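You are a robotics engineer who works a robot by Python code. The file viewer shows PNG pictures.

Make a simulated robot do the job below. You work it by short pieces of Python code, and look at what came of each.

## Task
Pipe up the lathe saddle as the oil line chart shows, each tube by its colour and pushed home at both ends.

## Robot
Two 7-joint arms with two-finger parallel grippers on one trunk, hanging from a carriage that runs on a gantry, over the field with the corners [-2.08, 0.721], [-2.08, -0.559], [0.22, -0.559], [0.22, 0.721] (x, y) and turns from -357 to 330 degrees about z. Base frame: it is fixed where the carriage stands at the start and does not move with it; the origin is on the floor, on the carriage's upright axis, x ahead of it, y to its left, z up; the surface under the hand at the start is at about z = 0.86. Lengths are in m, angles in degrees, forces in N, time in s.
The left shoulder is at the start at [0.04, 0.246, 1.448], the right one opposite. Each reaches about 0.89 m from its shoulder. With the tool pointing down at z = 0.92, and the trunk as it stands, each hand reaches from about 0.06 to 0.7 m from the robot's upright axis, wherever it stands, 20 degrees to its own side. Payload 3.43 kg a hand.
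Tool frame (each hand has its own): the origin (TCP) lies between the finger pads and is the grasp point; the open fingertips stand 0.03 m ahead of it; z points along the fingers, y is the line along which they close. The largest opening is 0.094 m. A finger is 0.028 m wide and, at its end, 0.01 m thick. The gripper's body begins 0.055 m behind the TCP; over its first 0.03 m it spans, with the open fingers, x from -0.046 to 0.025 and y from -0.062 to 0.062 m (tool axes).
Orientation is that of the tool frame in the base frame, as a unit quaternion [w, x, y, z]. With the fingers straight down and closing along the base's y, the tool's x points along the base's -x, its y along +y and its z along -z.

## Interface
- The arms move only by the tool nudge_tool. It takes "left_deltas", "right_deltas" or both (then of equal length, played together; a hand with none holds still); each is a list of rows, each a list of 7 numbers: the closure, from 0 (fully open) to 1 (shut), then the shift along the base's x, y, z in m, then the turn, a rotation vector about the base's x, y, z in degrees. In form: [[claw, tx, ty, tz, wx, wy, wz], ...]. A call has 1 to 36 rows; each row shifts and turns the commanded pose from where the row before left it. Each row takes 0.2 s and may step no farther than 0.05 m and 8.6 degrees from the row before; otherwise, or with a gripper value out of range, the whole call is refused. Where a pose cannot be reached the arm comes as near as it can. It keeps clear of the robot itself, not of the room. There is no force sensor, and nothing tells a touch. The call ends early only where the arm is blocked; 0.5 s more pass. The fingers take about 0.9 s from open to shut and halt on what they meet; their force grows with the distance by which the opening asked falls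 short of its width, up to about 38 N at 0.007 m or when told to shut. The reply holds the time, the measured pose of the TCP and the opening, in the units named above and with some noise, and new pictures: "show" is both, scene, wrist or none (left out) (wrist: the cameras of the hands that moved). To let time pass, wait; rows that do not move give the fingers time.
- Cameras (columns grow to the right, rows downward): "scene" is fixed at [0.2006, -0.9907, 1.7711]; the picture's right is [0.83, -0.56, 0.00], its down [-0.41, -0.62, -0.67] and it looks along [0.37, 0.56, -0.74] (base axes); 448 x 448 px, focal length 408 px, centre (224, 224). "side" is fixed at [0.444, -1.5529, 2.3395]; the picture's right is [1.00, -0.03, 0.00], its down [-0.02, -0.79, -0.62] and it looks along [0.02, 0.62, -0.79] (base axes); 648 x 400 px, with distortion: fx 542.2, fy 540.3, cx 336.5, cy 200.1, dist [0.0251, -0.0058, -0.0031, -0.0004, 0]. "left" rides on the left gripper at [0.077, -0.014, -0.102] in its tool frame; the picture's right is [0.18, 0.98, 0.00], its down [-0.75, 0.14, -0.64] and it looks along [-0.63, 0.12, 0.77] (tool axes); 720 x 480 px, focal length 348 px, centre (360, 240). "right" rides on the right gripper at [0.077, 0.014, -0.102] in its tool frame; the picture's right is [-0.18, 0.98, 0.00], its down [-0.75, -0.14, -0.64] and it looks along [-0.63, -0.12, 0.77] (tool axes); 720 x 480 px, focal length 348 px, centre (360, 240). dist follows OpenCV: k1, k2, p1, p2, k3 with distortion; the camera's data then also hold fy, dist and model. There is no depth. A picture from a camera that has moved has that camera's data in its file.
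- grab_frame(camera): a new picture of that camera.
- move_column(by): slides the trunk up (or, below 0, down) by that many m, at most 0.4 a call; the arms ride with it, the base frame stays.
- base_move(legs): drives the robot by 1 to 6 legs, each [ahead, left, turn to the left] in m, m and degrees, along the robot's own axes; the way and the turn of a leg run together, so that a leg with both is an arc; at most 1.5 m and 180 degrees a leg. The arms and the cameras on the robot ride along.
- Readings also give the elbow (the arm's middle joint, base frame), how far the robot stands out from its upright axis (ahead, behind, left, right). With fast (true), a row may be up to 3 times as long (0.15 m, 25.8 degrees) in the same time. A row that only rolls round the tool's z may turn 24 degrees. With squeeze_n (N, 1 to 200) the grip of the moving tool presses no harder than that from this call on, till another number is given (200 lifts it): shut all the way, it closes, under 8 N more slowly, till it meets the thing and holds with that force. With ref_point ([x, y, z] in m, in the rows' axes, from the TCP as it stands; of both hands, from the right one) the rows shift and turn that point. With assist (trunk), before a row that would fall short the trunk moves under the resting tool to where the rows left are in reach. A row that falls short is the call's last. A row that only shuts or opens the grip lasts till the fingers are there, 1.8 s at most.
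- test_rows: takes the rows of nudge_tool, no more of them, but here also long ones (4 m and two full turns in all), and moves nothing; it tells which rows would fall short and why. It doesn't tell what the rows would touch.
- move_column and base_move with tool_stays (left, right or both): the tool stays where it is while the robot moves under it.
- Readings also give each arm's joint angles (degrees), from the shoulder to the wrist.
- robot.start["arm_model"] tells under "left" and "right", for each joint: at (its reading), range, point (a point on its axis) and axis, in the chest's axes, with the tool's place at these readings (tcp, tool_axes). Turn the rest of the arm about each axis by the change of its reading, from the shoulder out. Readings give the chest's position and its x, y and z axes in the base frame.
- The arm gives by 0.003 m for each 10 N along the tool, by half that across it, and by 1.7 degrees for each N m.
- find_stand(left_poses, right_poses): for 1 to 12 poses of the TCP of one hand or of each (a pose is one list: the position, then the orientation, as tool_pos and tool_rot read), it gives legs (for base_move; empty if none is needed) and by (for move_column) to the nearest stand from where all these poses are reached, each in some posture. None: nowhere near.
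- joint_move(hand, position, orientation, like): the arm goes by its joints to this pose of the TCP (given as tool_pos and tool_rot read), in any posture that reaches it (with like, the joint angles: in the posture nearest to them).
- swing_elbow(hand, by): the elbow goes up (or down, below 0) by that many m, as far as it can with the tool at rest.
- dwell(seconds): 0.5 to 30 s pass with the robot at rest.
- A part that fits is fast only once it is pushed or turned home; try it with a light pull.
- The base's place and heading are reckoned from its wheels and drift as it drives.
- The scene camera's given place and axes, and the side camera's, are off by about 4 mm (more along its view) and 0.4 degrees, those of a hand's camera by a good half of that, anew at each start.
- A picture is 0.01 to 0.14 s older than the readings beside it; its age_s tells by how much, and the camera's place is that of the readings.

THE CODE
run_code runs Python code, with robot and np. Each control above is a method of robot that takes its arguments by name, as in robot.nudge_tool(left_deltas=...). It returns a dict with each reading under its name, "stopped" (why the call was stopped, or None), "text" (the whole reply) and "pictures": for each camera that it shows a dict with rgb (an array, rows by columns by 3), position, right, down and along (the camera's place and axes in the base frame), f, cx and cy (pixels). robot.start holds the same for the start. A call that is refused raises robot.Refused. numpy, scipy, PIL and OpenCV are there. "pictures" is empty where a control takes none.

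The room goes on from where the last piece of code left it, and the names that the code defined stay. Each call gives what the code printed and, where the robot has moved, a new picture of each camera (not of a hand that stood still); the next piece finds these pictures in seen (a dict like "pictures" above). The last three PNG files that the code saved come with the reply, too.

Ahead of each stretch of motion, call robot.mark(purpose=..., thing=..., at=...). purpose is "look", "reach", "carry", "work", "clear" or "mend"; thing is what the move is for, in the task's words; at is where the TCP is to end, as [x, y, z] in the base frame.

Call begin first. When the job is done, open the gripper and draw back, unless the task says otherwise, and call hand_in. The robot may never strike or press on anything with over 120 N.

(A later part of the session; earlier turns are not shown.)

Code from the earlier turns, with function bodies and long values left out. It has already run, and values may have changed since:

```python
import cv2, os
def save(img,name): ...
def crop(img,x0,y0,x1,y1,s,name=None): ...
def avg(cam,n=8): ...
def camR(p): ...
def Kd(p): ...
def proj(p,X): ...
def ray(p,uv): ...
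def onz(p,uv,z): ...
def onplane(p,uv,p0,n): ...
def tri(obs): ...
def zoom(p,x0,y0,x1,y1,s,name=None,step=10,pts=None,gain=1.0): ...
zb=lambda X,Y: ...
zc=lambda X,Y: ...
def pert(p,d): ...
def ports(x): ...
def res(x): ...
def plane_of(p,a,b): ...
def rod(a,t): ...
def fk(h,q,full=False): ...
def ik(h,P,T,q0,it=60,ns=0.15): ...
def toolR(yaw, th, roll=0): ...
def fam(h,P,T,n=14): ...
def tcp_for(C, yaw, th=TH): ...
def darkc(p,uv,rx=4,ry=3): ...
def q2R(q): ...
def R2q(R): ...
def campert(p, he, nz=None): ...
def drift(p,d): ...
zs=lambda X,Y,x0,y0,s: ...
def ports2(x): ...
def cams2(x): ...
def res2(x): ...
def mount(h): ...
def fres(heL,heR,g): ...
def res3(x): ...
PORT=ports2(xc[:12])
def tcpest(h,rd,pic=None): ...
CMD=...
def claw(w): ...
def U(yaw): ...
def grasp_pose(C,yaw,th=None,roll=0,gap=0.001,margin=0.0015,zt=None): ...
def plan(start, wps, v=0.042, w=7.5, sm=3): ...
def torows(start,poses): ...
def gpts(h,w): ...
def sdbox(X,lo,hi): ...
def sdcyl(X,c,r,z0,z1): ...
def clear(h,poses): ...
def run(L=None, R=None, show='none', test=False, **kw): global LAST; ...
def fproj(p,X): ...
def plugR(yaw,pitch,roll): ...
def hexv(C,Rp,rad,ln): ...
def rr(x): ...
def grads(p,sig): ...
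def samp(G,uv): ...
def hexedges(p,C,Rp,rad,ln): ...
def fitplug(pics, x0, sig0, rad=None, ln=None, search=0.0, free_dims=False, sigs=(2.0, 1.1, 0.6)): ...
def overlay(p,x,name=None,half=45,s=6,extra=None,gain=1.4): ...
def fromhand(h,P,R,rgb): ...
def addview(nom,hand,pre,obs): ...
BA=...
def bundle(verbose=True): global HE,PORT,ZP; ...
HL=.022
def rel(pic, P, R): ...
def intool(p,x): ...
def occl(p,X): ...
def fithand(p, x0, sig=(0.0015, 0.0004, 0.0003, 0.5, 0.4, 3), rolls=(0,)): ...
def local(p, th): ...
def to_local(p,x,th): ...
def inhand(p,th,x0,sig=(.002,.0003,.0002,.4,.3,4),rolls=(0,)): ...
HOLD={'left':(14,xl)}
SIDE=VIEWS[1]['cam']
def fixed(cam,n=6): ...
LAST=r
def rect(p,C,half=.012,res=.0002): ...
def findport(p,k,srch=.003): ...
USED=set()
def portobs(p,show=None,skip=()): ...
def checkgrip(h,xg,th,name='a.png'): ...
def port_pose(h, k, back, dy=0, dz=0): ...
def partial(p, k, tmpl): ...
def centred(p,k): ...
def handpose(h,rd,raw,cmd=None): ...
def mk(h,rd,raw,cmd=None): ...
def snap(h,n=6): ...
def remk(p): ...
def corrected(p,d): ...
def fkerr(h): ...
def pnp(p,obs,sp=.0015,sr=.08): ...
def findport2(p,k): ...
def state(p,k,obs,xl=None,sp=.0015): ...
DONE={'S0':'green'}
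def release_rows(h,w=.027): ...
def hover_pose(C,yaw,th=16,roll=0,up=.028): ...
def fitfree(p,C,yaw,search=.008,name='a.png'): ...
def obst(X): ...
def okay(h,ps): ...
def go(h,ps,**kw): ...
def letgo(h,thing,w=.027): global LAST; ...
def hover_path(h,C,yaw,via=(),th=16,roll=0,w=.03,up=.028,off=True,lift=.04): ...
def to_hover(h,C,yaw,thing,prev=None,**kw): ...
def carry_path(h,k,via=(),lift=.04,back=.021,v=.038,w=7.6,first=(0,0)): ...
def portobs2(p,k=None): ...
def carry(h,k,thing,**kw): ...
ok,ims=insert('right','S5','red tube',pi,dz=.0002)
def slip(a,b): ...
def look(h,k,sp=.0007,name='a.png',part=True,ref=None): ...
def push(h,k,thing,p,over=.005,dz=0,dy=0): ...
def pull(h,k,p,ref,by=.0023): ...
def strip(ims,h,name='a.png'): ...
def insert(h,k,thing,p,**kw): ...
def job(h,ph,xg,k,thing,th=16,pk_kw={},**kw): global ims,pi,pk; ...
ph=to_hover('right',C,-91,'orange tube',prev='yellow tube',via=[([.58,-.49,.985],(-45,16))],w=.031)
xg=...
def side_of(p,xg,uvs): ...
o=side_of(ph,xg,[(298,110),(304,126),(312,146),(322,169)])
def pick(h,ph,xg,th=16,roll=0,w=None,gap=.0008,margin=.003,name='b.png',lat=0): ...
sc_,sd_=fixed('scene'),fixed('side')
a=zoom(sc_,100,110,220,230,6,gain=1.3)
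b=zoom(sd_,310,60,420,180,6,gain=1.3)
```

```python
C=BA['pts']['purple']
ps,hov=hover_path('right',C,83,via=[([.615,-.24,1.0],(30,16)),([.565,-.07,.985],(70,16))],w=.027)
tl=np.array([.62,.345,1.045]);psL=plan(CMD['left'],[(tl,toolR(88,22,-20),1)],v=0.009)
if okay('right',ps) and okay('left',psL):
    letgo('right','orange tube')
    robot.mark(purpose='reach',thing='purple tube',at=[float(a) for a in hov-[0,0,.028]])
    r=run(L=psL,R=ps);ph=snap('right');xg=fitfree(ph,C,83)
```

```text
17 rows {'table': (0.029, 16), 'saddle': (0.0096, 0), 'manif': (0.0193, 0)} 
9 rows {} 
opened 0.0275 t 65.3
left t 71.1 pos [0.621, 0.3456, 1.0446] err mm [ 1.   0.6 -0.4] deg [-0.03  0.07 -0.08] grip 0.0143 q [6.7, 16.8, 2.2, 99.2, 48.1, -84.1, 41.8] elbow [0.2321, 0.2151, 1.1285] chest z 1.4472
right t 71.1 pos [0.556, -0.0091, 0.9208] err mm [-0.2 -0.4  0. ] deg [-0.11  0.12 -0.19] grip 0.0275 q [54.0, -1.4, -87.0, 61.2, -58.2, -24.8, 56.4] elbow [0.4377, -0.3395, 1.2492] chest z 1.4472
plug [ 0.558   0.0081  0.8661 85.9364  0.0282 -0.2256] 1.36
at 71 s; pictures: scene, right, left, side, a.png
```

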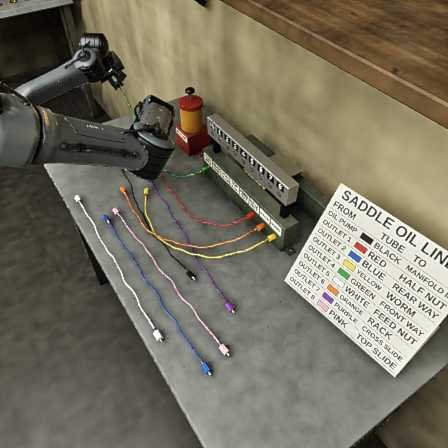

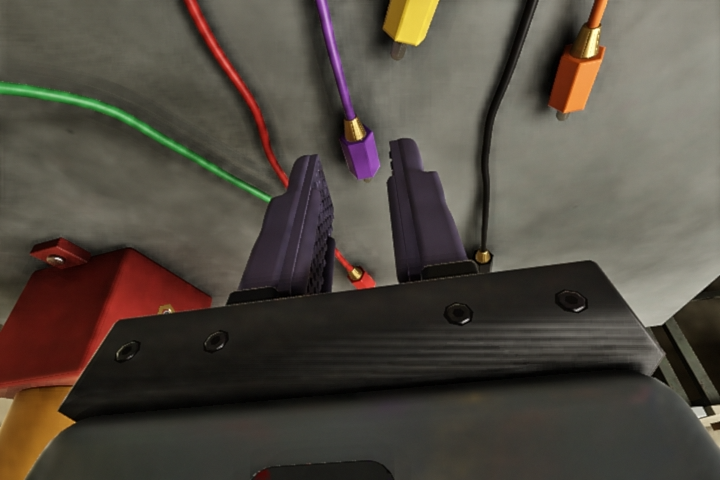

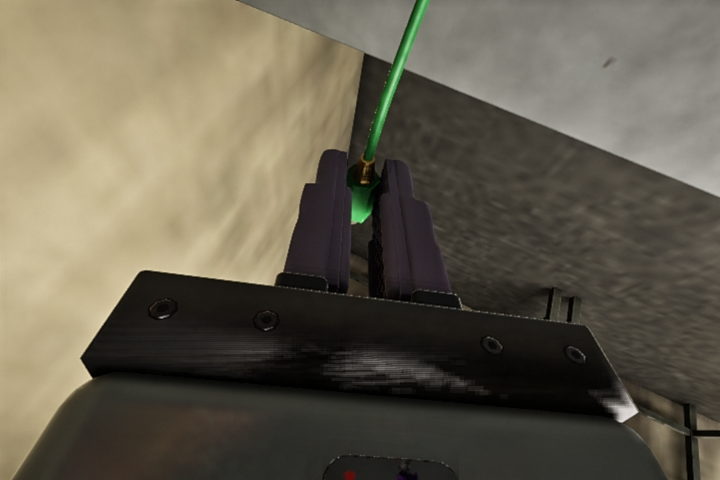

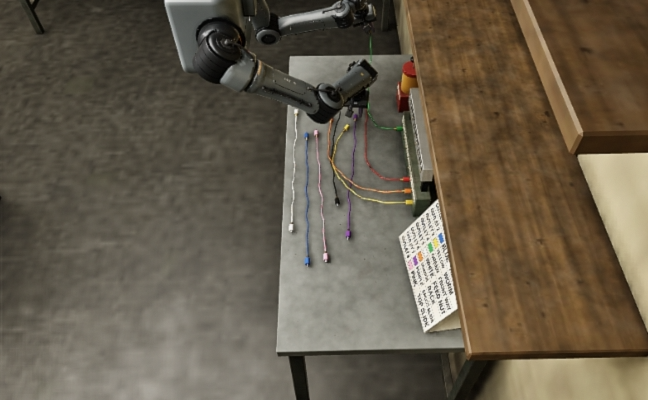

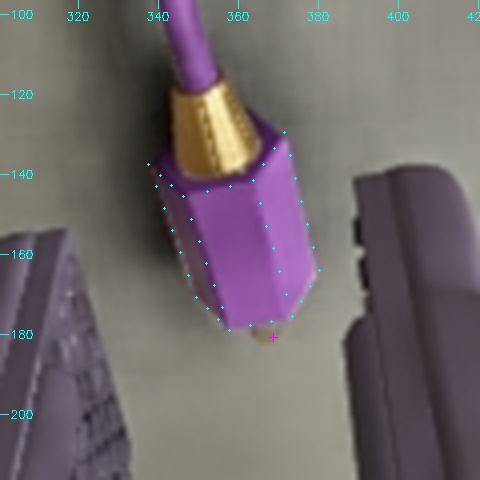

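```python
xg[3]=84.5
job('right',ph,xg,'S2','purple tube',lift=.05,via=[([.60,-.075,.995],(55,16)),([.645,-.17,.965],(14,16))])
```

```text
5 rows {'table': (0.0008, 4)} 
right t 72.9 pos [0.5567, -0.0062, 0.8925] err mm [-0.1 -0.7 -0. ] deg [-0.29  0.07 -0.14] grip 0.0144 q [52.6, -4.1, -89.0, 54.3, -54.4, -22.4, 51.0] elbow [0.4294, -0.3217, 1.2441] chest z 1.4472
before closing [ 13.38   0.06 -26.78   0.16   0.19  -0.27]
in hand [ 13.71   0.06 -26.81   0.16   0.09   0.6 ] 1.06 margin mm 3.0 axis above low corner 5.9
17 rows {'table': (0.0068, 0), 'saddle': (0.0247, 16), 'manif': (0.0354, 16)} 
right t 76.7 pos [0.6852, -0.1949, 0.9263] err mm [ 0.8 -1.5  0.3] deg [-0.2   0.04 -0.17] grip 0.0144 q [49.3, 12.3, -68.1, 60.8, -58.0, -47.2, 113.1] elbow [0.4281, -0.422, 1.2351] chest z 1.4475
S1(0.2,0.8) S4(0.6,0.7) 
target port (0.4,1.0) c0.22
in hand [ 14.69   0.14 -26.79   0.04   0.2    0.27] 1.34
S2 hex front - port mm [-20.56  -0.73   0.32] axis [ 1.    -0.003 -0.001] hand-cmd [-0.  -0.6 -0.2] sd [0.24 0.27 0.24]
right t 78.6 pos [0.7051, -0.1935, 0.927] err mm [-4.8 -0.8  1.3] deg [-0.32  0.51 -0.07] grip 0.0144 q [51.5, 9.2, -67.9, 53.2, -56.4, -44.7, 109.0] elbow [0.4377, -0.405, 1.2456] chest z 1.4485
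fk err (array([-2.9,  0.3,  1.6]), array([-0.27,  0.47, -0.05]))
S1(0.1,2.2) S3(1.0,2.1) S4(1.4,2.0) 
slip px (np.float64(0.2), np.float64(-0.6), 0.9217621684074402)
S2 hex front - port mm [-0.31  0.12 -0.13] axis [ 1.    -0.001 -0.008] hand-cmd [-4.8 -0.4 -0.1] sd [0.21 0.25 0.22]
right t 79.2 pos [0.7048, -0.1934, 0.9268] err mm [ 1.9 -0.7  1.1] deg [-0.19  0.17 -0.17] grip 0.0144 q [51.0, 9.7, -68.0, 54.5, -56.1, -45.3, 109.4] elbow [0.4331, -0.4069, 1.2431] chest z 1.447
fk err (array([ 1.2,  0.7, -0.8]), array([-0.28,  0.11, -0.11]))
S1(0.6,-0.1) S3(0.2,-0.2) S4(-0.0,-0.2) 
slip px (np.float64(0.2), np.float64(-0.6), 0.8993548154830933)
S2 hex front - port mm [-0.42  0.12 -0.07] axis [ 1.    -0.003 -0.001] hand-cmd [ 2.  -0.4 -0.2] sd [0.21 0.25 0.22]
HOME
at 79 s; pictures: scene, right, side, a.png
```

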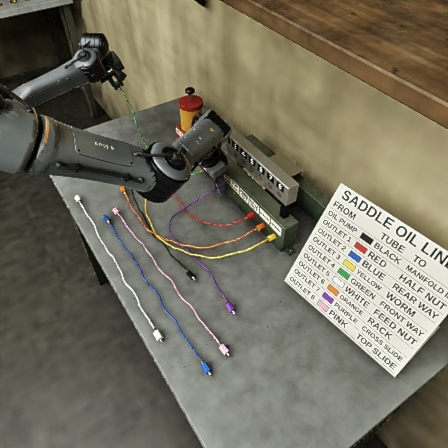

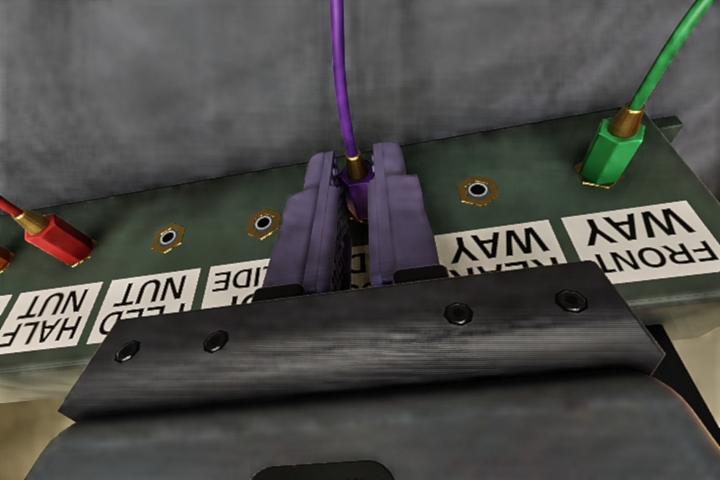

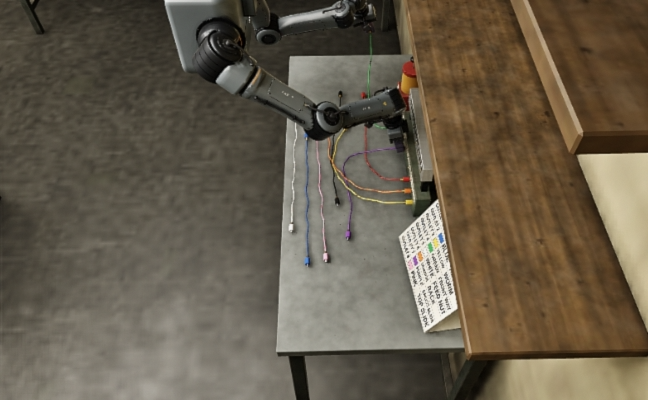

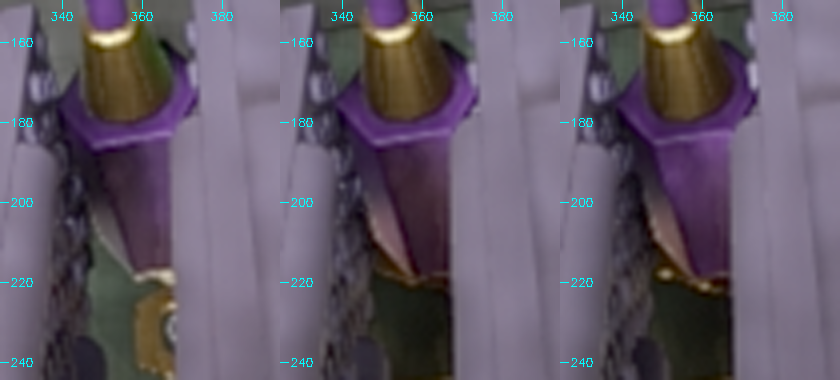

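```python
def armclear(h,q=None):
    q=LAST[h+'_joint angles'] if q is None else q
    _,_,pts,axs=fk(h,q,True);pts=pts+np.array(LAST['chest position'])
    X=np.array([pts[3]+(pts[4]-pts[3])*t for t in np.linspace(0,1,6)]);rad=np.array([.07,.05,.05,.05,.05,.065])
    return {k:round(float((d-rad).min()),3) for k,d in obst(X).items() if (d-rad).min()<.08}
print(armclear('right'))
C=BA['pts']['pink']
ph=to_hover('right',C,94,'pink tube',prev='purple tube',via=[([.53,-.15,.99],(50,16))],w=.027)
if ph: xg=fitfree(ph,C,94)
```

```text
{'manif': 0.051}
18 rows {'table': (0.029, 17), 'saddle': (0.0096, 0), 'manif': (0.0201, 0)} 
opened 0.0272 t 80.0
right t 84.0 pos [0.4063, -0.0937, 0.9196] err mm [-0.6 -0.7 -1.2] deg [ 0.1  -0.06 -0.08] grip 0.0272 q [41.9, 19.0, -86.3, 98.4, -62.5, -39.3, 57.1] elbow [0.3848, -0.456, 1.2034] chest z 1.4469
plug [ 0.4058 -0.0769  0.8662 94.5061  0.1166  0.0311] 1.69
at 84 s; pictures: scene, right, side, a.png
```

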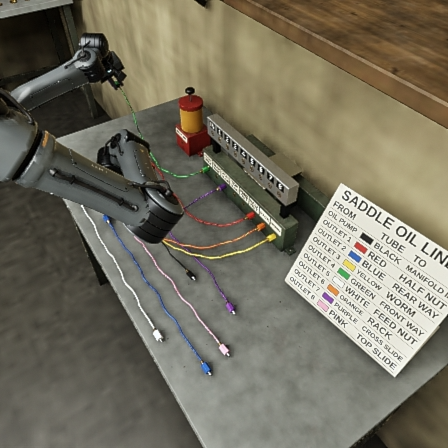

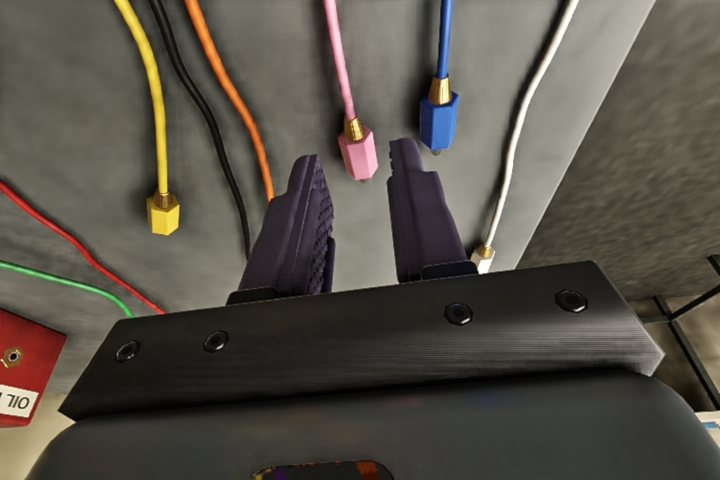

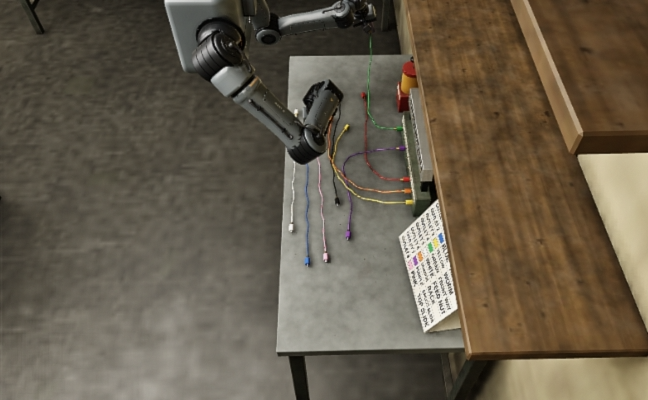

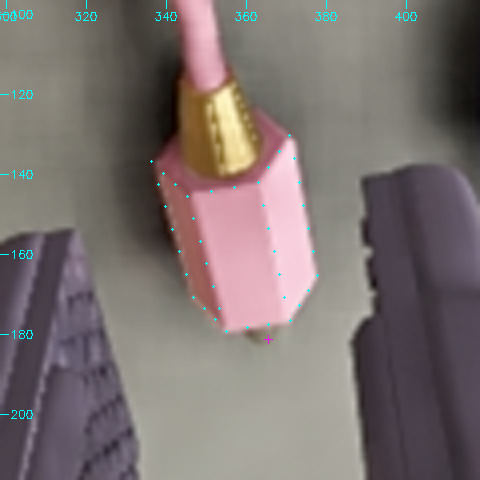

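```python
job('right',ph,xg,'S3','pink tube',lift=.06,via=[([.45,-.15,1.04],(75,16)),([.58,-.225,1.025],(28,16)),([.645,-.243,.965],(4,16))])
```

```text
5 rows {'table': (0.0014, 3)} 
right t 85.7 pos [0.4066, -0.0913, 0.8939] err mm [-0.9 -1.2  0.7] deg [-0.06  0.05 -0.24] grip 0.0145 q [40.5, 18.1, -87.9, 93.6, -57.4, -38.6, 51.4] elbow [0.38, -0.4521, 1.1954] chest z 1.4469
before closing [ 13.91   0.32 -26.71   0.22   0.17  -0.04]
in hand [ 14.67   0.22 -26.71  -0.13   0.2   -3.66] 1.48 margin mm 3.9 axis above low corner 6.0
20 rows {'table': (0.0074, 0), 'saddle': (0.0256, 19), 'manif': (0.036, 19)} 
right t 90.0 pos [0.6856, -0.2429, 0.9259] err mm [ 2.1  0.8 -0.1] deg [-0.08  0.17 -0.45] grip 0.0145 q [57.3, 19.8, -83.5, 66.1, -57.3, -34.9, 123.2] elbow [0.4426, -0.4635, 1.2688] chest z 1.4461
S1(0.2,0.1) 
target port (0.6,0.0) c0.30
in hand [ 15.31   0.1  -26.67  -0.04   0.28   0.27] 1.67
S3 hex front - port mm [-19.6   -0.51   0.44] axis [ 1.    -0.005 -0.004] hand-cmd [ 1.2 -0.2  0. ] sd [0.39 0.31 0.34]
right t 92.0 pos [0.704, -0.2442, 0.9252] err mm [-4.1 -1.1 -0.4] deg [-0.24  0.51 -0.12] grip 0.0145 q [58.4, 17.0, -83.1, 59.7, -56.5, -32.7, 119.7] elbow [0.4505, -0.4471, 1.2731] chest z 1.4458
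fk err (array([-2.3,  0.6,  0.2]), array([-0.16,  0.34, -0.14]))
S1(-0.0,0.8) S4(0.7,0.7) 
slip px (np.float64(0.2), np.float64(-0.8), 0.9187236428260803)
S3 hex front - port mm [-0.49  0.12 -0.2 ] axis [ 1.    -0.    -0.007] hand-cmd [-3.7 -0.2 -0.1] sd [0.2  0.28 0.21]
right t 92.7 pos [0.7038, -0.2441, 0.925] err mm [ 1.7 -1.  -0.6] deg [-0.1  -0.07 -0.34] grip 0.0145 q [58.0, 17.6, -83.1, 60.9, -56.0, -33.4, 120.0] elbow [0.4474, -0.45, 1.2731] chest z 1.4463
fk err (array([ 1.3,  0.2, -0.3]), array([-0.11, -0.11, -0.27]))
S1(0.6,-0.7) 
slip px (np.float64(0.2), np.float64(-0.8), 0.8973389863967896)
S3 hex front - port mm [-0.91 -0.11  0.06] axis [ 1.    -0.003  0.002] hand-cmd [ 1.6 -0.4 -0.1] sd [1.37 0.97 1.15]
HOME
at 93 s; pictures: scene, right, side, a.png
```

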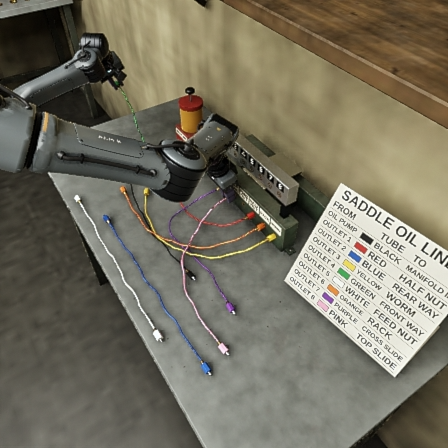

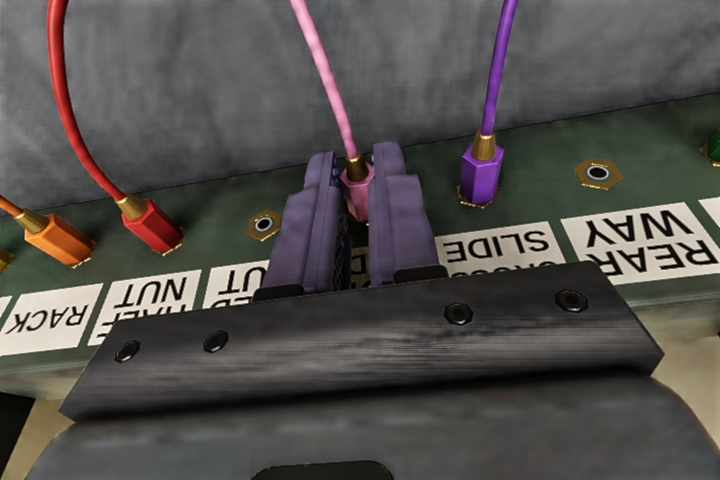

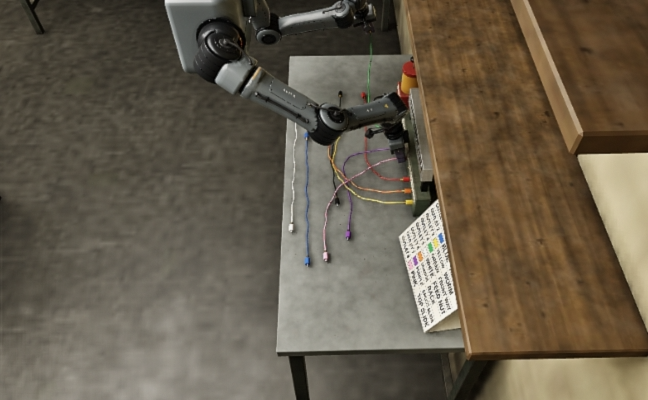

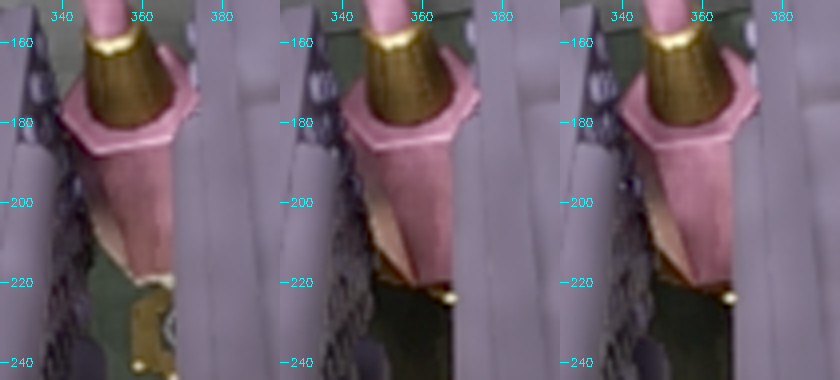

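```python
C=[.368,-.091]
ph=to_hover('right',C,89,'blue tube',prev='pink tube',via=[([.52,-.19,.99],(48,16))],w=.027)
if ph: xg=fitfree(ph,C,89)
```

```text
17 rows {'table': (0.029, 16), 'saddle': (0.0104, 0), 'manif': (0.0206, 0)} 
opened 0.0275 t 93.5
right t 97.3 pos [0.3696, -0.1081, 0.9216] err mm [ 1.9 -0.4  0.8] deg [ 0.02 -0.06 -0.32] grip 0.0275 q [51.2, 20.4, -102.8, 106.3, -53.4, -39.0, 71.8] elbow [0.4153, -0.4648, 1.2382] chest z 1.4478
plug [ 0.3681 -0.0905  0.8661 91.683  -0.0148  0.0573] 1.46
at 97 s; pictures: scene, right, side, a.png
```

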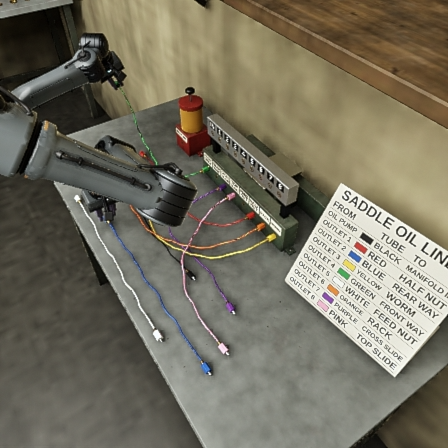

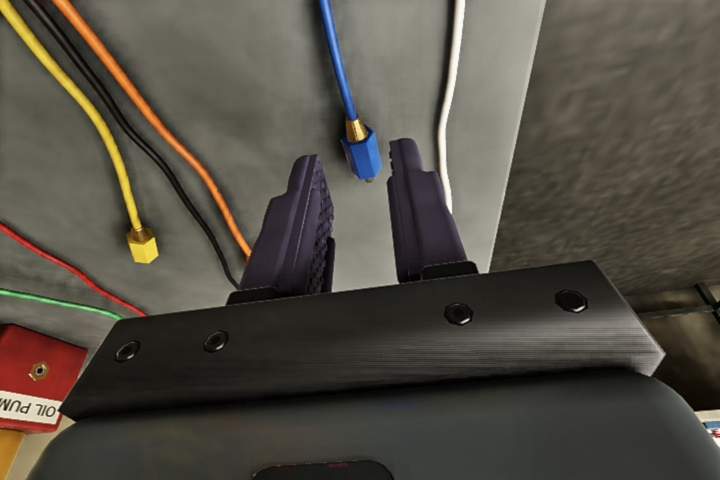

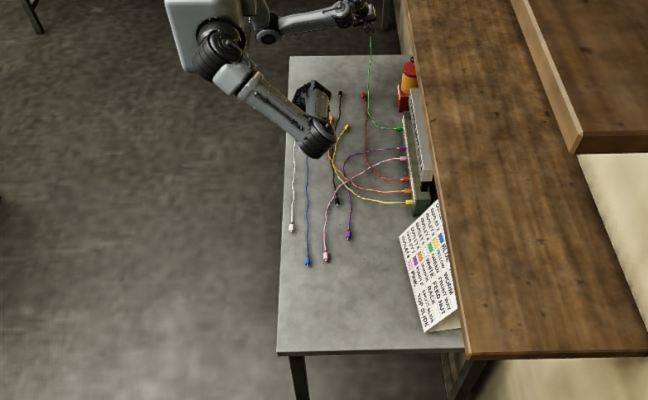

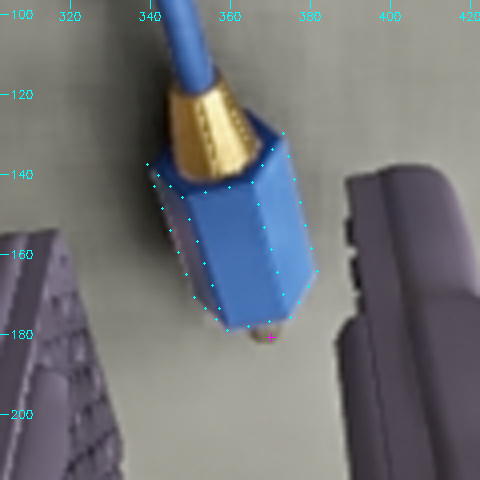

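```python
xg[3]=91
job('right',ph,xg,'S1','blue tube',lift=.06,first=(0.005,-.01),via=[([.44,-.16,1.025],(72,16)),([.575,-.17,1.015],(32,16)),([.648,-.15,.962],(6,16))])
```

```text
5 rows {'table': (0.0006, 3)} 
right t 99.4 pos [0.3684, -0.1051, 0.8925] err mm [ 0.9 -1.   0.1] deg [-0.22 -0.09 -0.36] grip 0.0147 q [49.4, 19.4, -104.5, 101.5, -48.5, -37.8, 65.1] elbow [0.4061, -0.4633, 1.2258] chest z 1.4478
before closing [ 14.13  -0.23 -26.83   0.45   0.08   0.04]
in hand [ 15.3    0.11 -26.83   0.35  -0.11   1.29] 1.41 margin mm 4.6 axis above low corner 5.9
19 rows {'table': (0.0065, 0), 'saddle': (0.0263, 18), 'manif': (0.037, 18)} 
right t 103.6 pos [0.6839, -0.1422, 0.9246] err mm [ 1.3  1.2 -1.4] deg [0.03 0.24 0.05] grip 0.0147 q [58.6, 4.4, -85.9, 53.4, -57.0, -35.8, 126.5] elbow [0.4567, -0.3696, 1.2759] chest z 1.4481
S4(0.4,0.2) 
target port (0.4,0.4) c0.36
in hand [ 16.36   0.14 -26.84   0.4   -0.09  -0.71] 1.54
S1 hex front - port mm [-19.22   0.75  -0.6 ] axis [ 1.     0.002 -0.004] hand-cmd [ 1.4  0.8 -1. ] sd [0.36 0.35 0.33]
right t 105.5 pos [0.7026, -0.1434, 0.9262] err mm [-4.2  0.8 -0.4] deg [0.37 0.48 0.1 ] grip 0.0146 q [59.6, 2.2, -85.3, 47.2, -55.9, -33.1, 122.8] elbow [0.4569, -0.358, 1.2791] chest z 1.4478
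fk err (array([-3.1, -0.1,  0. ]), array([0.23, 0.42, 0.05]))
S4(1.1,0.6) 
slip px (np.float64(0.4), np.float64(0.2), 0.9226029515266418)
S1 hex front - port mm [-0.55 -0.5   0.59] axis [ 1.     0.002 -0.008] hand-cmd [-4.2  0.1 -0.3] sd [1.12 1.44 0.95]
right t 106.3 pos [0.7023, -0.1434, 0.9259] err mm [ 2.   0.8 -0.7] deg [ 0.29  0.01 -0.14] grip 0.0146 q [59.3, 2.8, -85.4, 48.6, -55.5, -33.9, 123.3] elbow [0.4576, -0.3651, 1.2763] chest z 1.4479
fk err (array([ 1.4,  0.1, -0.4]), array([ 0.27, -0.1 , -0.04]))
S4(-0.8,0.0) 
slip px (np.float64(0.4), np.float64(0.2), 0.9229680299758911)
S1 hex front - port mm [-0.9  -0.03  0.68] axis [ 1.    -0.     0.001] hand-cmd [ 1.7  0.7 -0.5] sd [1.12 1.44 0.94]
HOME
at 106 s; pictures: scene, right, side, a.png
```

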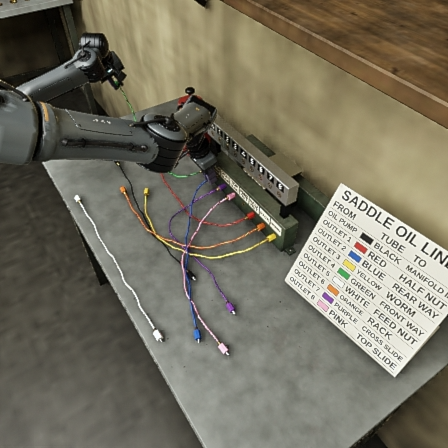

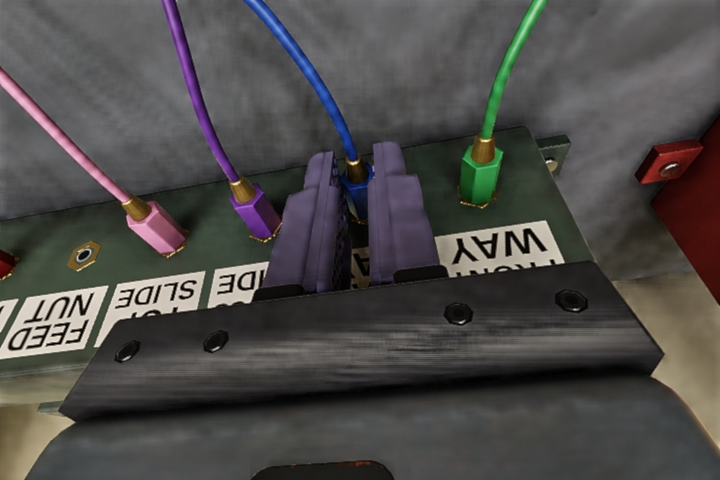

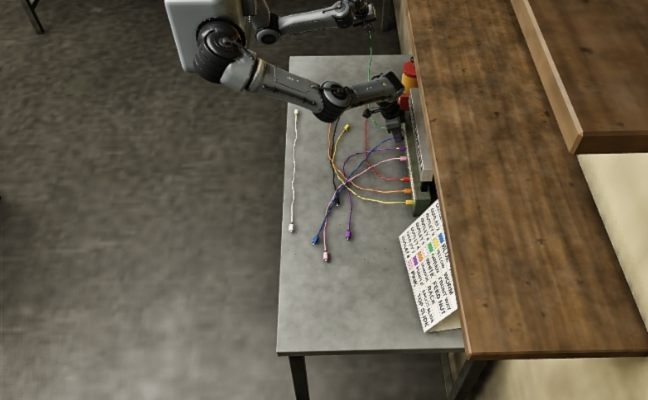

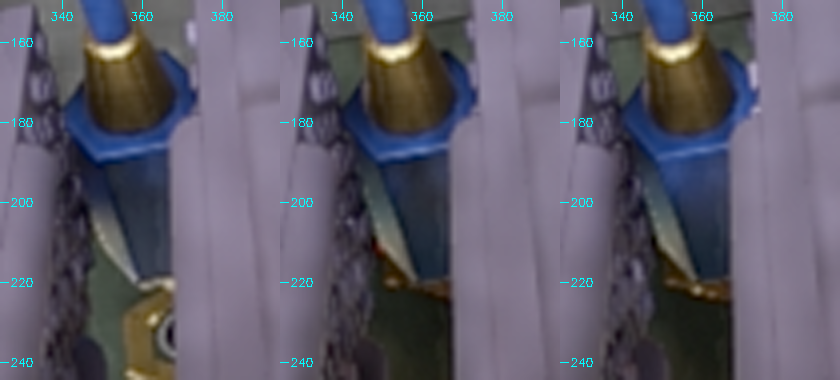

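```python
C=[.326,.040]
ph=to_hover('right',C,88,'white tube',prev='blue tube',via=[([.50,-.08,.99],(48,16))],w=.027)
if ph: xg=fitfree(ph,C,88)
```

```text
17 rows {'table': (0.029, 16), 'saddle': (0.012, 0), 'manif': (0.0216, 0)} 
opened 0.0275 t 107.1
right t 110.9 pos [0.3244, 0.0227, 0.9213] err mm [-1.  -0.6  0.5] deg [-0.24 -0.17 -0.23] grip 0.0275 q [52.6, -4.6, -108.5, 91.5, -56.0, -38.8, 87.1] elbow [0.4227, -0.3235, 1.2342] chest z 1.4462
plug [ 0.3264  0.0416  0.8662 90.453   0.2678  0.1301] 1.72
at 111 s; pictures: scene, right, side, a.png
```

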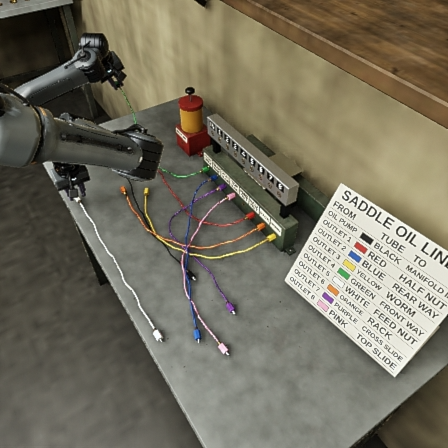

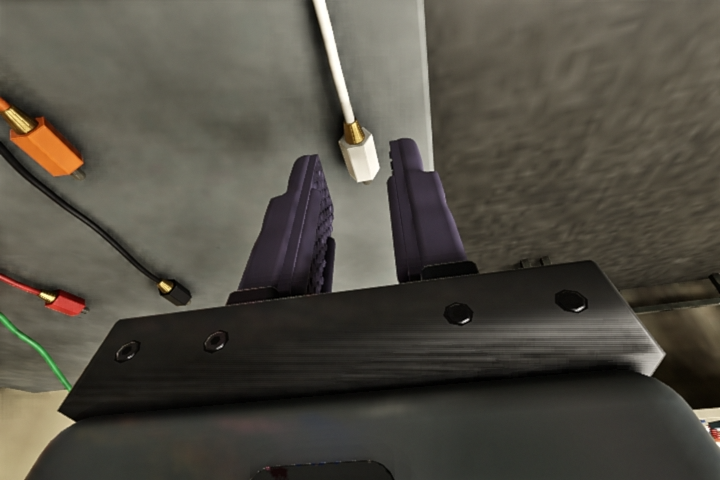

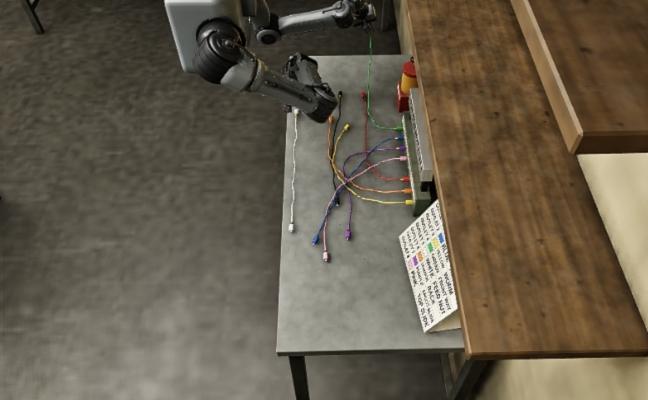

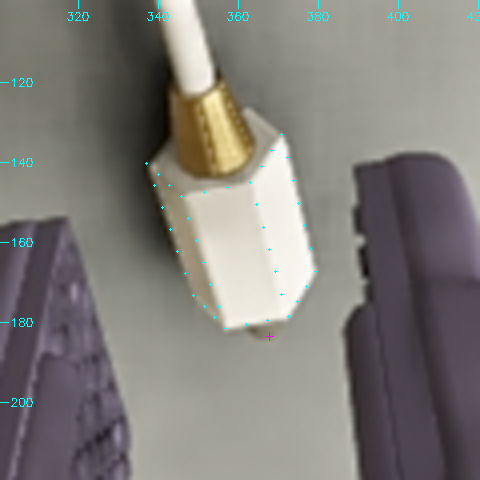

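```python
job('right',ph,xg,'S4','white tube',lift=.06,first=(0.008,-.01),via=[([.42,-.075,1.05],(76,16)),([.56,-.18,1.04],(45,16)),([.635,-.28,.975],(8,16))])
```

```text
5 rows {'table': (0.0006, 3)} 
right t 112.7 pos [0.3268, 0.0259, 0.8921] err mm [-0.2 -2.4 -0.3] deg [-0.14 -0.13 -0.14] grip 0.0144 q [51.1, -5.6, -111.0, 86.0, -50.8, -36.5, 80.1] elbow [0.4189, -0.315, 1.2292] chest z 1.4462
before closing [ 14.58   0.65 -26.15   0.18   0.49   0.17]
in hand [ 14.61   0.11 -26.15   0.03   0.57  -0.43] 1.51 margin mm 3.9 axis above low corner 6.5
22 rows {'table': (0.0064, 0), 'saddle': (0.0255, 21), 'manif': (0.0352, 21)} 
right t 117.6 pos [0.6837, -0.2949, 0.9254] err mm [-0.1 -1.4 -0.1] deg [-0.1   0.03 -0.17] grip 0.0143 q [60.9, 26.4, -90.7, 70.4, -54.2, -29.0, 124.8] elbow [0.4353, -0.4969, 1.2937] chest z 1.448

target port (0.0,0.8) c0.23
in hand [ 15.34   0.14 -26.15   0.15   0.57  -0.69] 1.85
S4 hex front - port mm [-21.28  -0.73   0.22] axis [ 1.     0.    -0.001] hand-cmd [-0.6 -0.7 -0.3] sd [0.6  0.35 0.49]
right t 119.4 pos [0.7037, -0.2944, 0.9253] err mm [-6.4 -1.6  0. ] deg [-0.13  0.61  0.06] grip 0.0143 q [61.8, 23.1, -90.1, 63.2, -54.5, -26.1, 121.5] elbow [0.4487, -0.4774, 1.2935] chest z 1.4473
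fk err (array([-4.4, -0.7,  0.4]), array([-0.15,  0.65,  0.12]))

slip px (np.float64(0.2), np.float64(-1.0), 0.9320283532142639)
S4 hex front - port mm [-0.3  -0.15  0.27] axis [ 1.     0.004 -0.011] hand-cmd [-5.  -0.9  0.3] sd [0. 0. 0.]
right t 120.1 pos [0.7034, -0.2942, 0.925] err mm [ 0.6 -1.4 -0.3] deg [ 0.    0.03 -0.04] grip 0.0143 q [61.5, 23.6, -90.1, 64.4, -54.0, -27.0, 121.9] elbow [0.4459, -0.4832, 1.2942] chest z 1.4475
fk err (array([ 0.7, -0.1,  0.2]), array([-0.16,  0.1 , -0.01]))

slip px (np.float64(0.0), np.float64(-1.2), 0.9103174209594727)
S4 hex front - port mm [-1.89  0.53  0.21] axis [ 1.     0.002 -0.001] hand-cmd [ 0.6 -0.2 -0.1] sd [0. 0. 0.]
NOT CONFIRMED
at 120 s; pictures: scene, right, side, a.png
```

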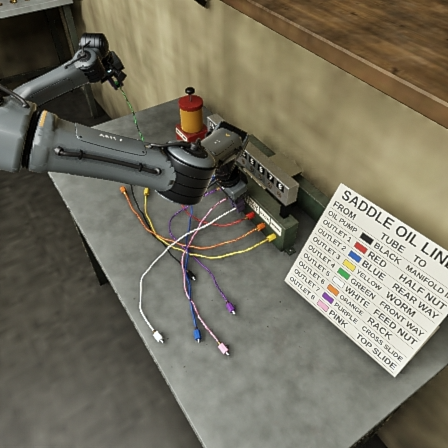

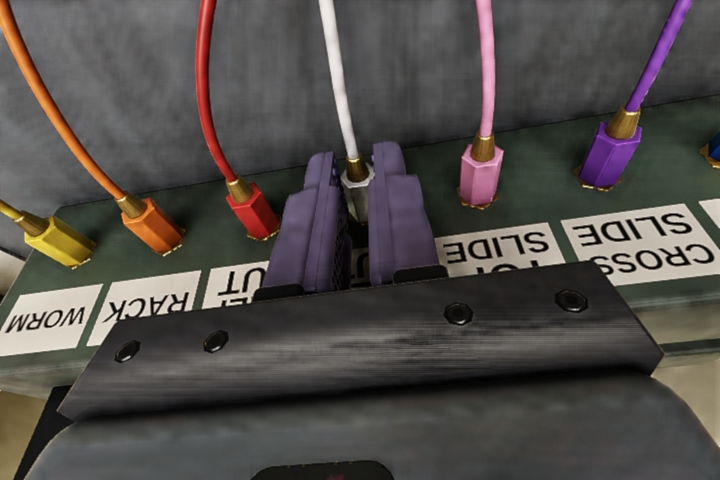

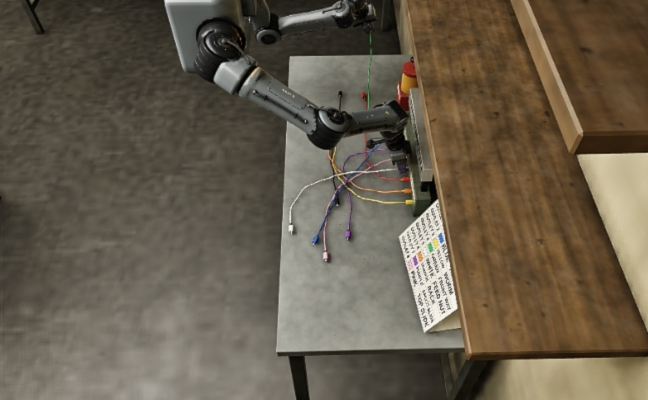

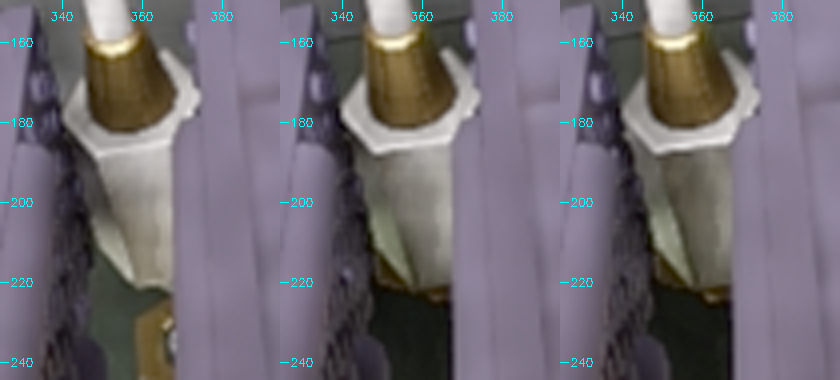

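```python
HOME=.0002
def seated(p,ks=None,show=None,verbose=True):
    out={};tiles=[]
    for n in (ks or USED):
        C=PORT[n]+[-HL/2+HOME,0,0];d=(C-p['position'])@camR(p)[2]
        if d<.05 or d>.30: continue
        u=fproj(p,C)[0]
        if not(30<u[0]<690 and 25<u[1]<450) or occl(p,C+np.array([[0,0,0],[.011,0,.007],[0,.008,0],[0,-.008,0]])).any(): continue
        best=None
        for dx in(-.0015,0,.0015):
            x,s_=fitplug([p],list(C+[dx,0,0])+[0,0,0],[.003,.002,.0001,1.,.5,4],sigs=(1.3,.9,.6))
            if best is None or s_>best[1]: best=(x,s_)
        x,s_=best;out[n]=(x,s_)
        if verbose: print('%s(%.1f,%.1f s%.1f)'%(n,(x[0]-C[0])*1e3,(x[1]-C[1])*1e3,s_),end=' ')
        if show: tiles.append(overlay(p,x,half=35,s=4))
    if verbose: print()
    if show and tiles: save(np.hstack(tiles),show)
    return out
for p in ims[1:]:
    o=seated(p,show='b.png')
    xl=HOLD['right'][1];Rl=p['R']@toolR(0,16).T;print('white',((p['P']+Rl@p['xl'][:3]-PORT['S4']+[HL/2-HOME,0,0])*1000).round(1))
A,B=[p['rgb'][190:260,440:700].mean(2).astype(np.float32) for p in ims[1:]];print('label shift px',cv2.phaseCorrelate(A,B))
```

```text
S6(0.5,-0.6 s1.4) S2(0.4,-0.5 s1.3) S3(0.1,-0.4 s1.7) S5(1.5,-0.6 s1.6) S7(1.5,-1.6 s1.5) 
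white [-0.5 -0.2  0.4]
S6(-1.1,0.4 s1.5) S2(-1.0,0.4 s1.3) S3(-1.3,0.3 s1.6) S5(-0.1,0.2 s1.6) S7(-1.2,0.1 s1.4) 
white [-2.1  0.5  0.2]
label shift px ((-0.1356507864635148, 0.4850593549738278), 1.0301291442211764)
at 120 s; pictures: b.png
```

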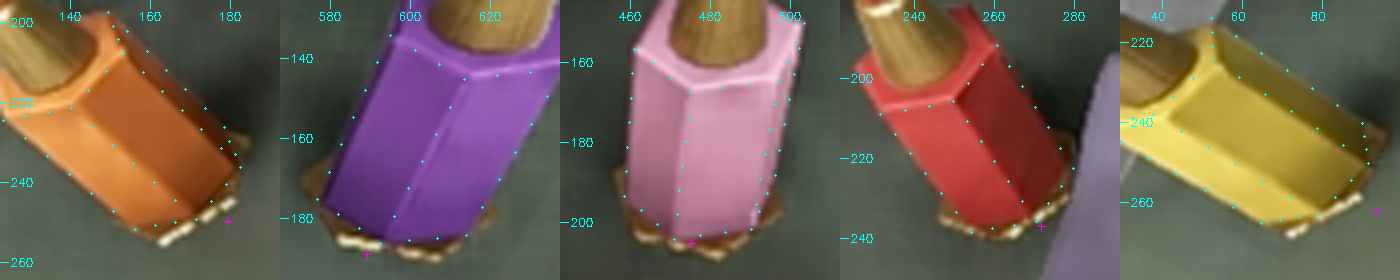

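```python
P,R,_=CMD['right'];r=run(R=[(P-[.0013,0,0],R,1)]);print(fkerr('right'))
p3=snap('right');A,B=[p['rgb'][190:260,440:700].mean(2).astype(np.float32) for p in (ims[2],p3)];print('label shift px',cv2.phaseCorrelate(A,B),slip(ims[2],p3))
USED.add('S4');DONE['S4']='white tube'
sd_=fixed('side');sc_=fixed('scene')
save(np.hstack([zoom(sd_,275,100,425,280,4,gain=1.2,step=20),zoom(sc_,110,180,290,360,4,gain=1.2,step=20)]),'a.png')
C=[.322,-.516]
ps,hov=hover_path('right',C,-90,via=[([.50,-.38,1.0],(-45,16))],w=.031);okay('right',ps)
```

```text
right t 120.4 pos [0.7033, -0.2943, 0.925] err mm [ 1.8 -1.5 -0.3] deg [ 0.   -0.09 -0.04] grip 0.0143 q [61.4, 23.8, -90.0, 64.6, -53.8, -27.1, 121.9] elbow [0.4474, -0.4855, 1.2921] chest z 1.4476
(array([ 2. , -0.7,  0.3]), array([-0.05, -0.05, -0.13]))
label shift px ((-0.06466581225575396, -0.18060855202198667), 1.0091686836486) (np.float64(0.0), np.float64(0.0), 0.9752650260925293)
17 rows {'table': (0.029, 16), 'saddle': (0.0113, 0), 'manif': (0.021, 0)} NOT RUN right hand would fall short: row 7, 8, 9, 10, 11, 12, 13, 14 (row 7: joint 5, 7 at its end (1 is at the shoulder); short by 0.012 m and 3.0 degrees; another posture of the arm reaches the last pose; with assist the robot looks for a place from which the rows are in reach)
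at 120 s; pictures: scene, side, a.png
```

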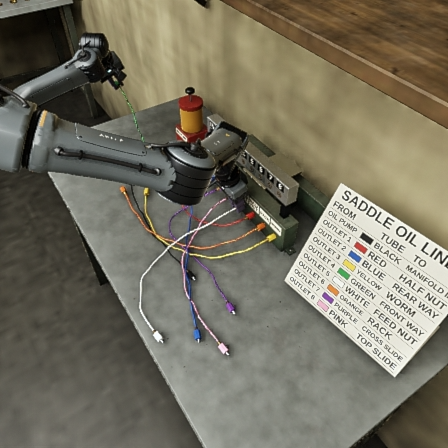

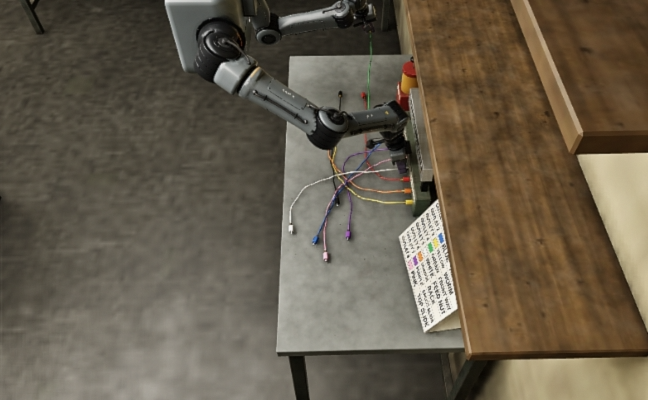

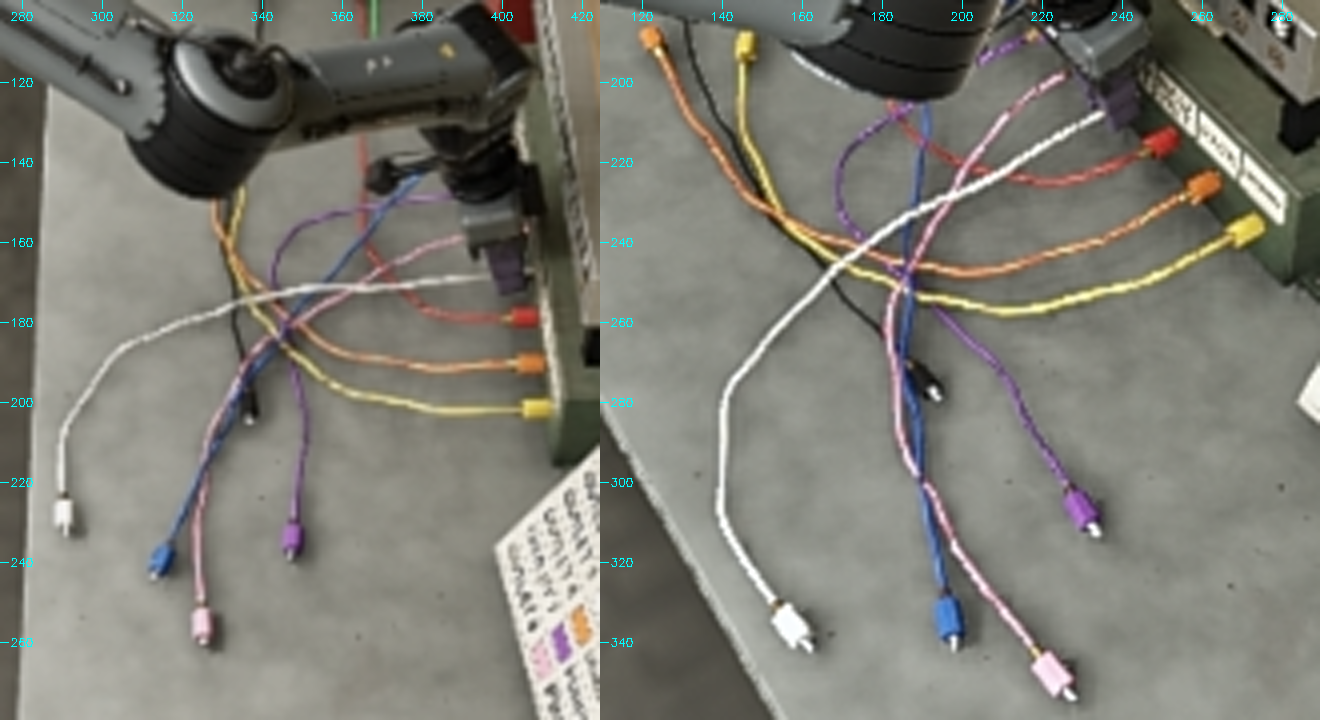

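```python
print('white2',onz(SIDE,(290,227.5),ZP),'blue2',onz(SIDE,(314.5,239),ZP),onz(SIDE,(320.5,226),ZP),'pink2',onz(SIDE,(325,255.3),ZP),'purple2',onz(SIDE,(347.5,233.5),ZP))
CH=np.array([.1231,-.1303,1.4475])
def simik(h,poses,q):
    for P,R,_ in poses: q,e,m=ik(h,P-CH,R,q,12,ns=0)
    return q
P,R,_=CMD['right'];st=[P,R,claw(.027)]
back=plan(st,[(P-R[:,2]*.04+[-.012,0,0],R,claw(.027),.025),(np.array([.615,-.31,1.02]),toolR(-8,18),claw(.031))],v=.035)
qa=simik('right',back,np.array(LAST['right_joint angles']));print(qa.round())
def jcheck(h,qa,P,R,q0):
    q,e,m=ik(h,np.array(P)-CH,R,q0,100);path=[fk(h,qa+(q-qa)*t,True) for t in np.linspace(0,1,21)]
    X=np.array([a[0]+CH for a in path]);print(P,q.round(),round(e,4),'tcp range',X.min(0).round(2),X.max(0).round(2),clear(h,[(a[0]+CH,a[1],.6) for a in path]));print(X[::4].round(2).tolist());return q
qt=jcheck('right',qa,[.33,-.495,1.0],toolR(-88,16,6),[-30,20,0,125,30,-95,70])
okay('right',back)
```

```text
white2 [ 0.319  -0.5164  0.8661] blue2 [ 0.4001 -0.5644  0.8661] [ 0.4201 -0.5129  0.8661] pink2 [ 0.4335 -0.628   0.8661] purple2 [ 0.5086 -0.5454  0.8661]
[ 63.  38. -84. 100. -73. -39. 152.]
[0.33, -0.495, 1.0] [-43.  35. -12. 137.  50. -88.  72.] 0.0 tcp range [ 0.33 -0.49  1.  ] [ 0.62 -0.19  1.02] {}
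[[0.62, -0.31, 1.02], [0.59, -0.21, 1.01], [0.57, -0.2, 1.02], [0.54, -0.28, 1.02], [0.46, -0.39, 1.0], [0.33, -0.49, 1.0]]
7 rows {'table': (0.0387, 0), 'saddle': (0.0108, 0), 'manif': (0.0206, 0)}
at 120 s; pictures: scene, side
```

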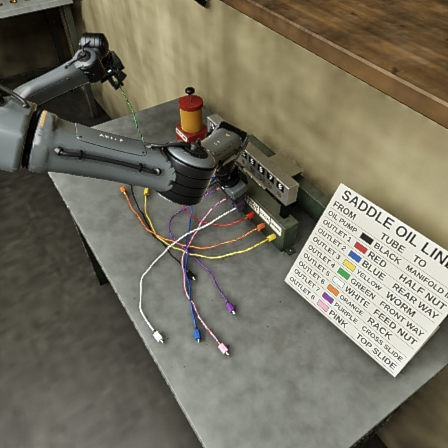

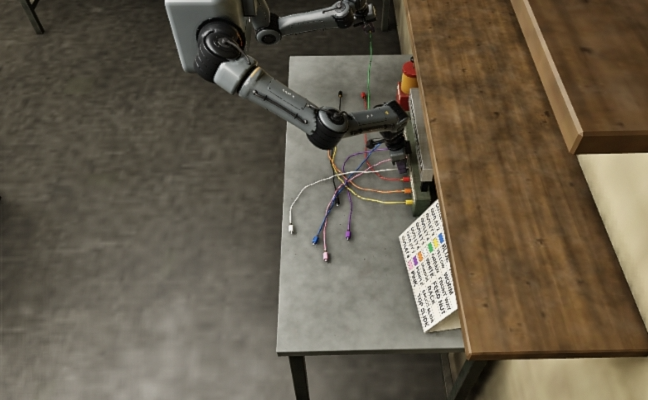

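```python
C=[.320,-.516];res_=[]
for via in [[([.50,-.40,1.0],(0,30,0)),([.38,-.48,.99],(-45,25,0))],
            [([.55,-.38,1.0],(10,16,20)),([.40,-.48,.99],(-40,16,20))],
            [([.55,-.38,1.0],(10,16,-25)),([.40,-.48,.99],(-40,16,-15))],
            [([.55,-.42,1.0],(10,35,-20)),([.40,-.50,.99],(-35,30,-10))],
            [([.52,-.42,1.0],(0,40,0)),([.40,-.50,.99],(-30,40,0))],
            [([.55,-.42,1.0],(0,30,-35)),([.42,-.52,.99],(-30,25,-30))],
            [([.55,-.42,1.0],(0,40,25)),([.42,-.52,.99],(-30,30,30))]]:
    ps,hov=hover_path('right',C,-90,via=via,w=.031)
    print(len(ps),robot.test_rows(right_deltas=torows(CMD['right'],ps))['text'][:130])
```

```text
23 every row is in reach
23 right hand would fall short: row 20 (row 20: joint 5, 7 at its end (1 is at the shoulder); short by 0.011 m and 7.0 degrees; anoth
23 right hand would fall short: row 9, 10, 11, 12, 13, 14, 15, 16, 17, 18, 19, 20, 21 (row 9: joint 5, 7 at its end (1 is at the shou
24 every row is in reach
23 every row is in reach
24 right hand would fall short: row 8, 9, 10, 11, 12, 13, 14, 15, 16, 17, 18, 19, 20, 21, 22 (row 8: joint 5, 7 at its end (1 is at t
23 every row is in reach
at 120 s; pictures: scene, side
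```

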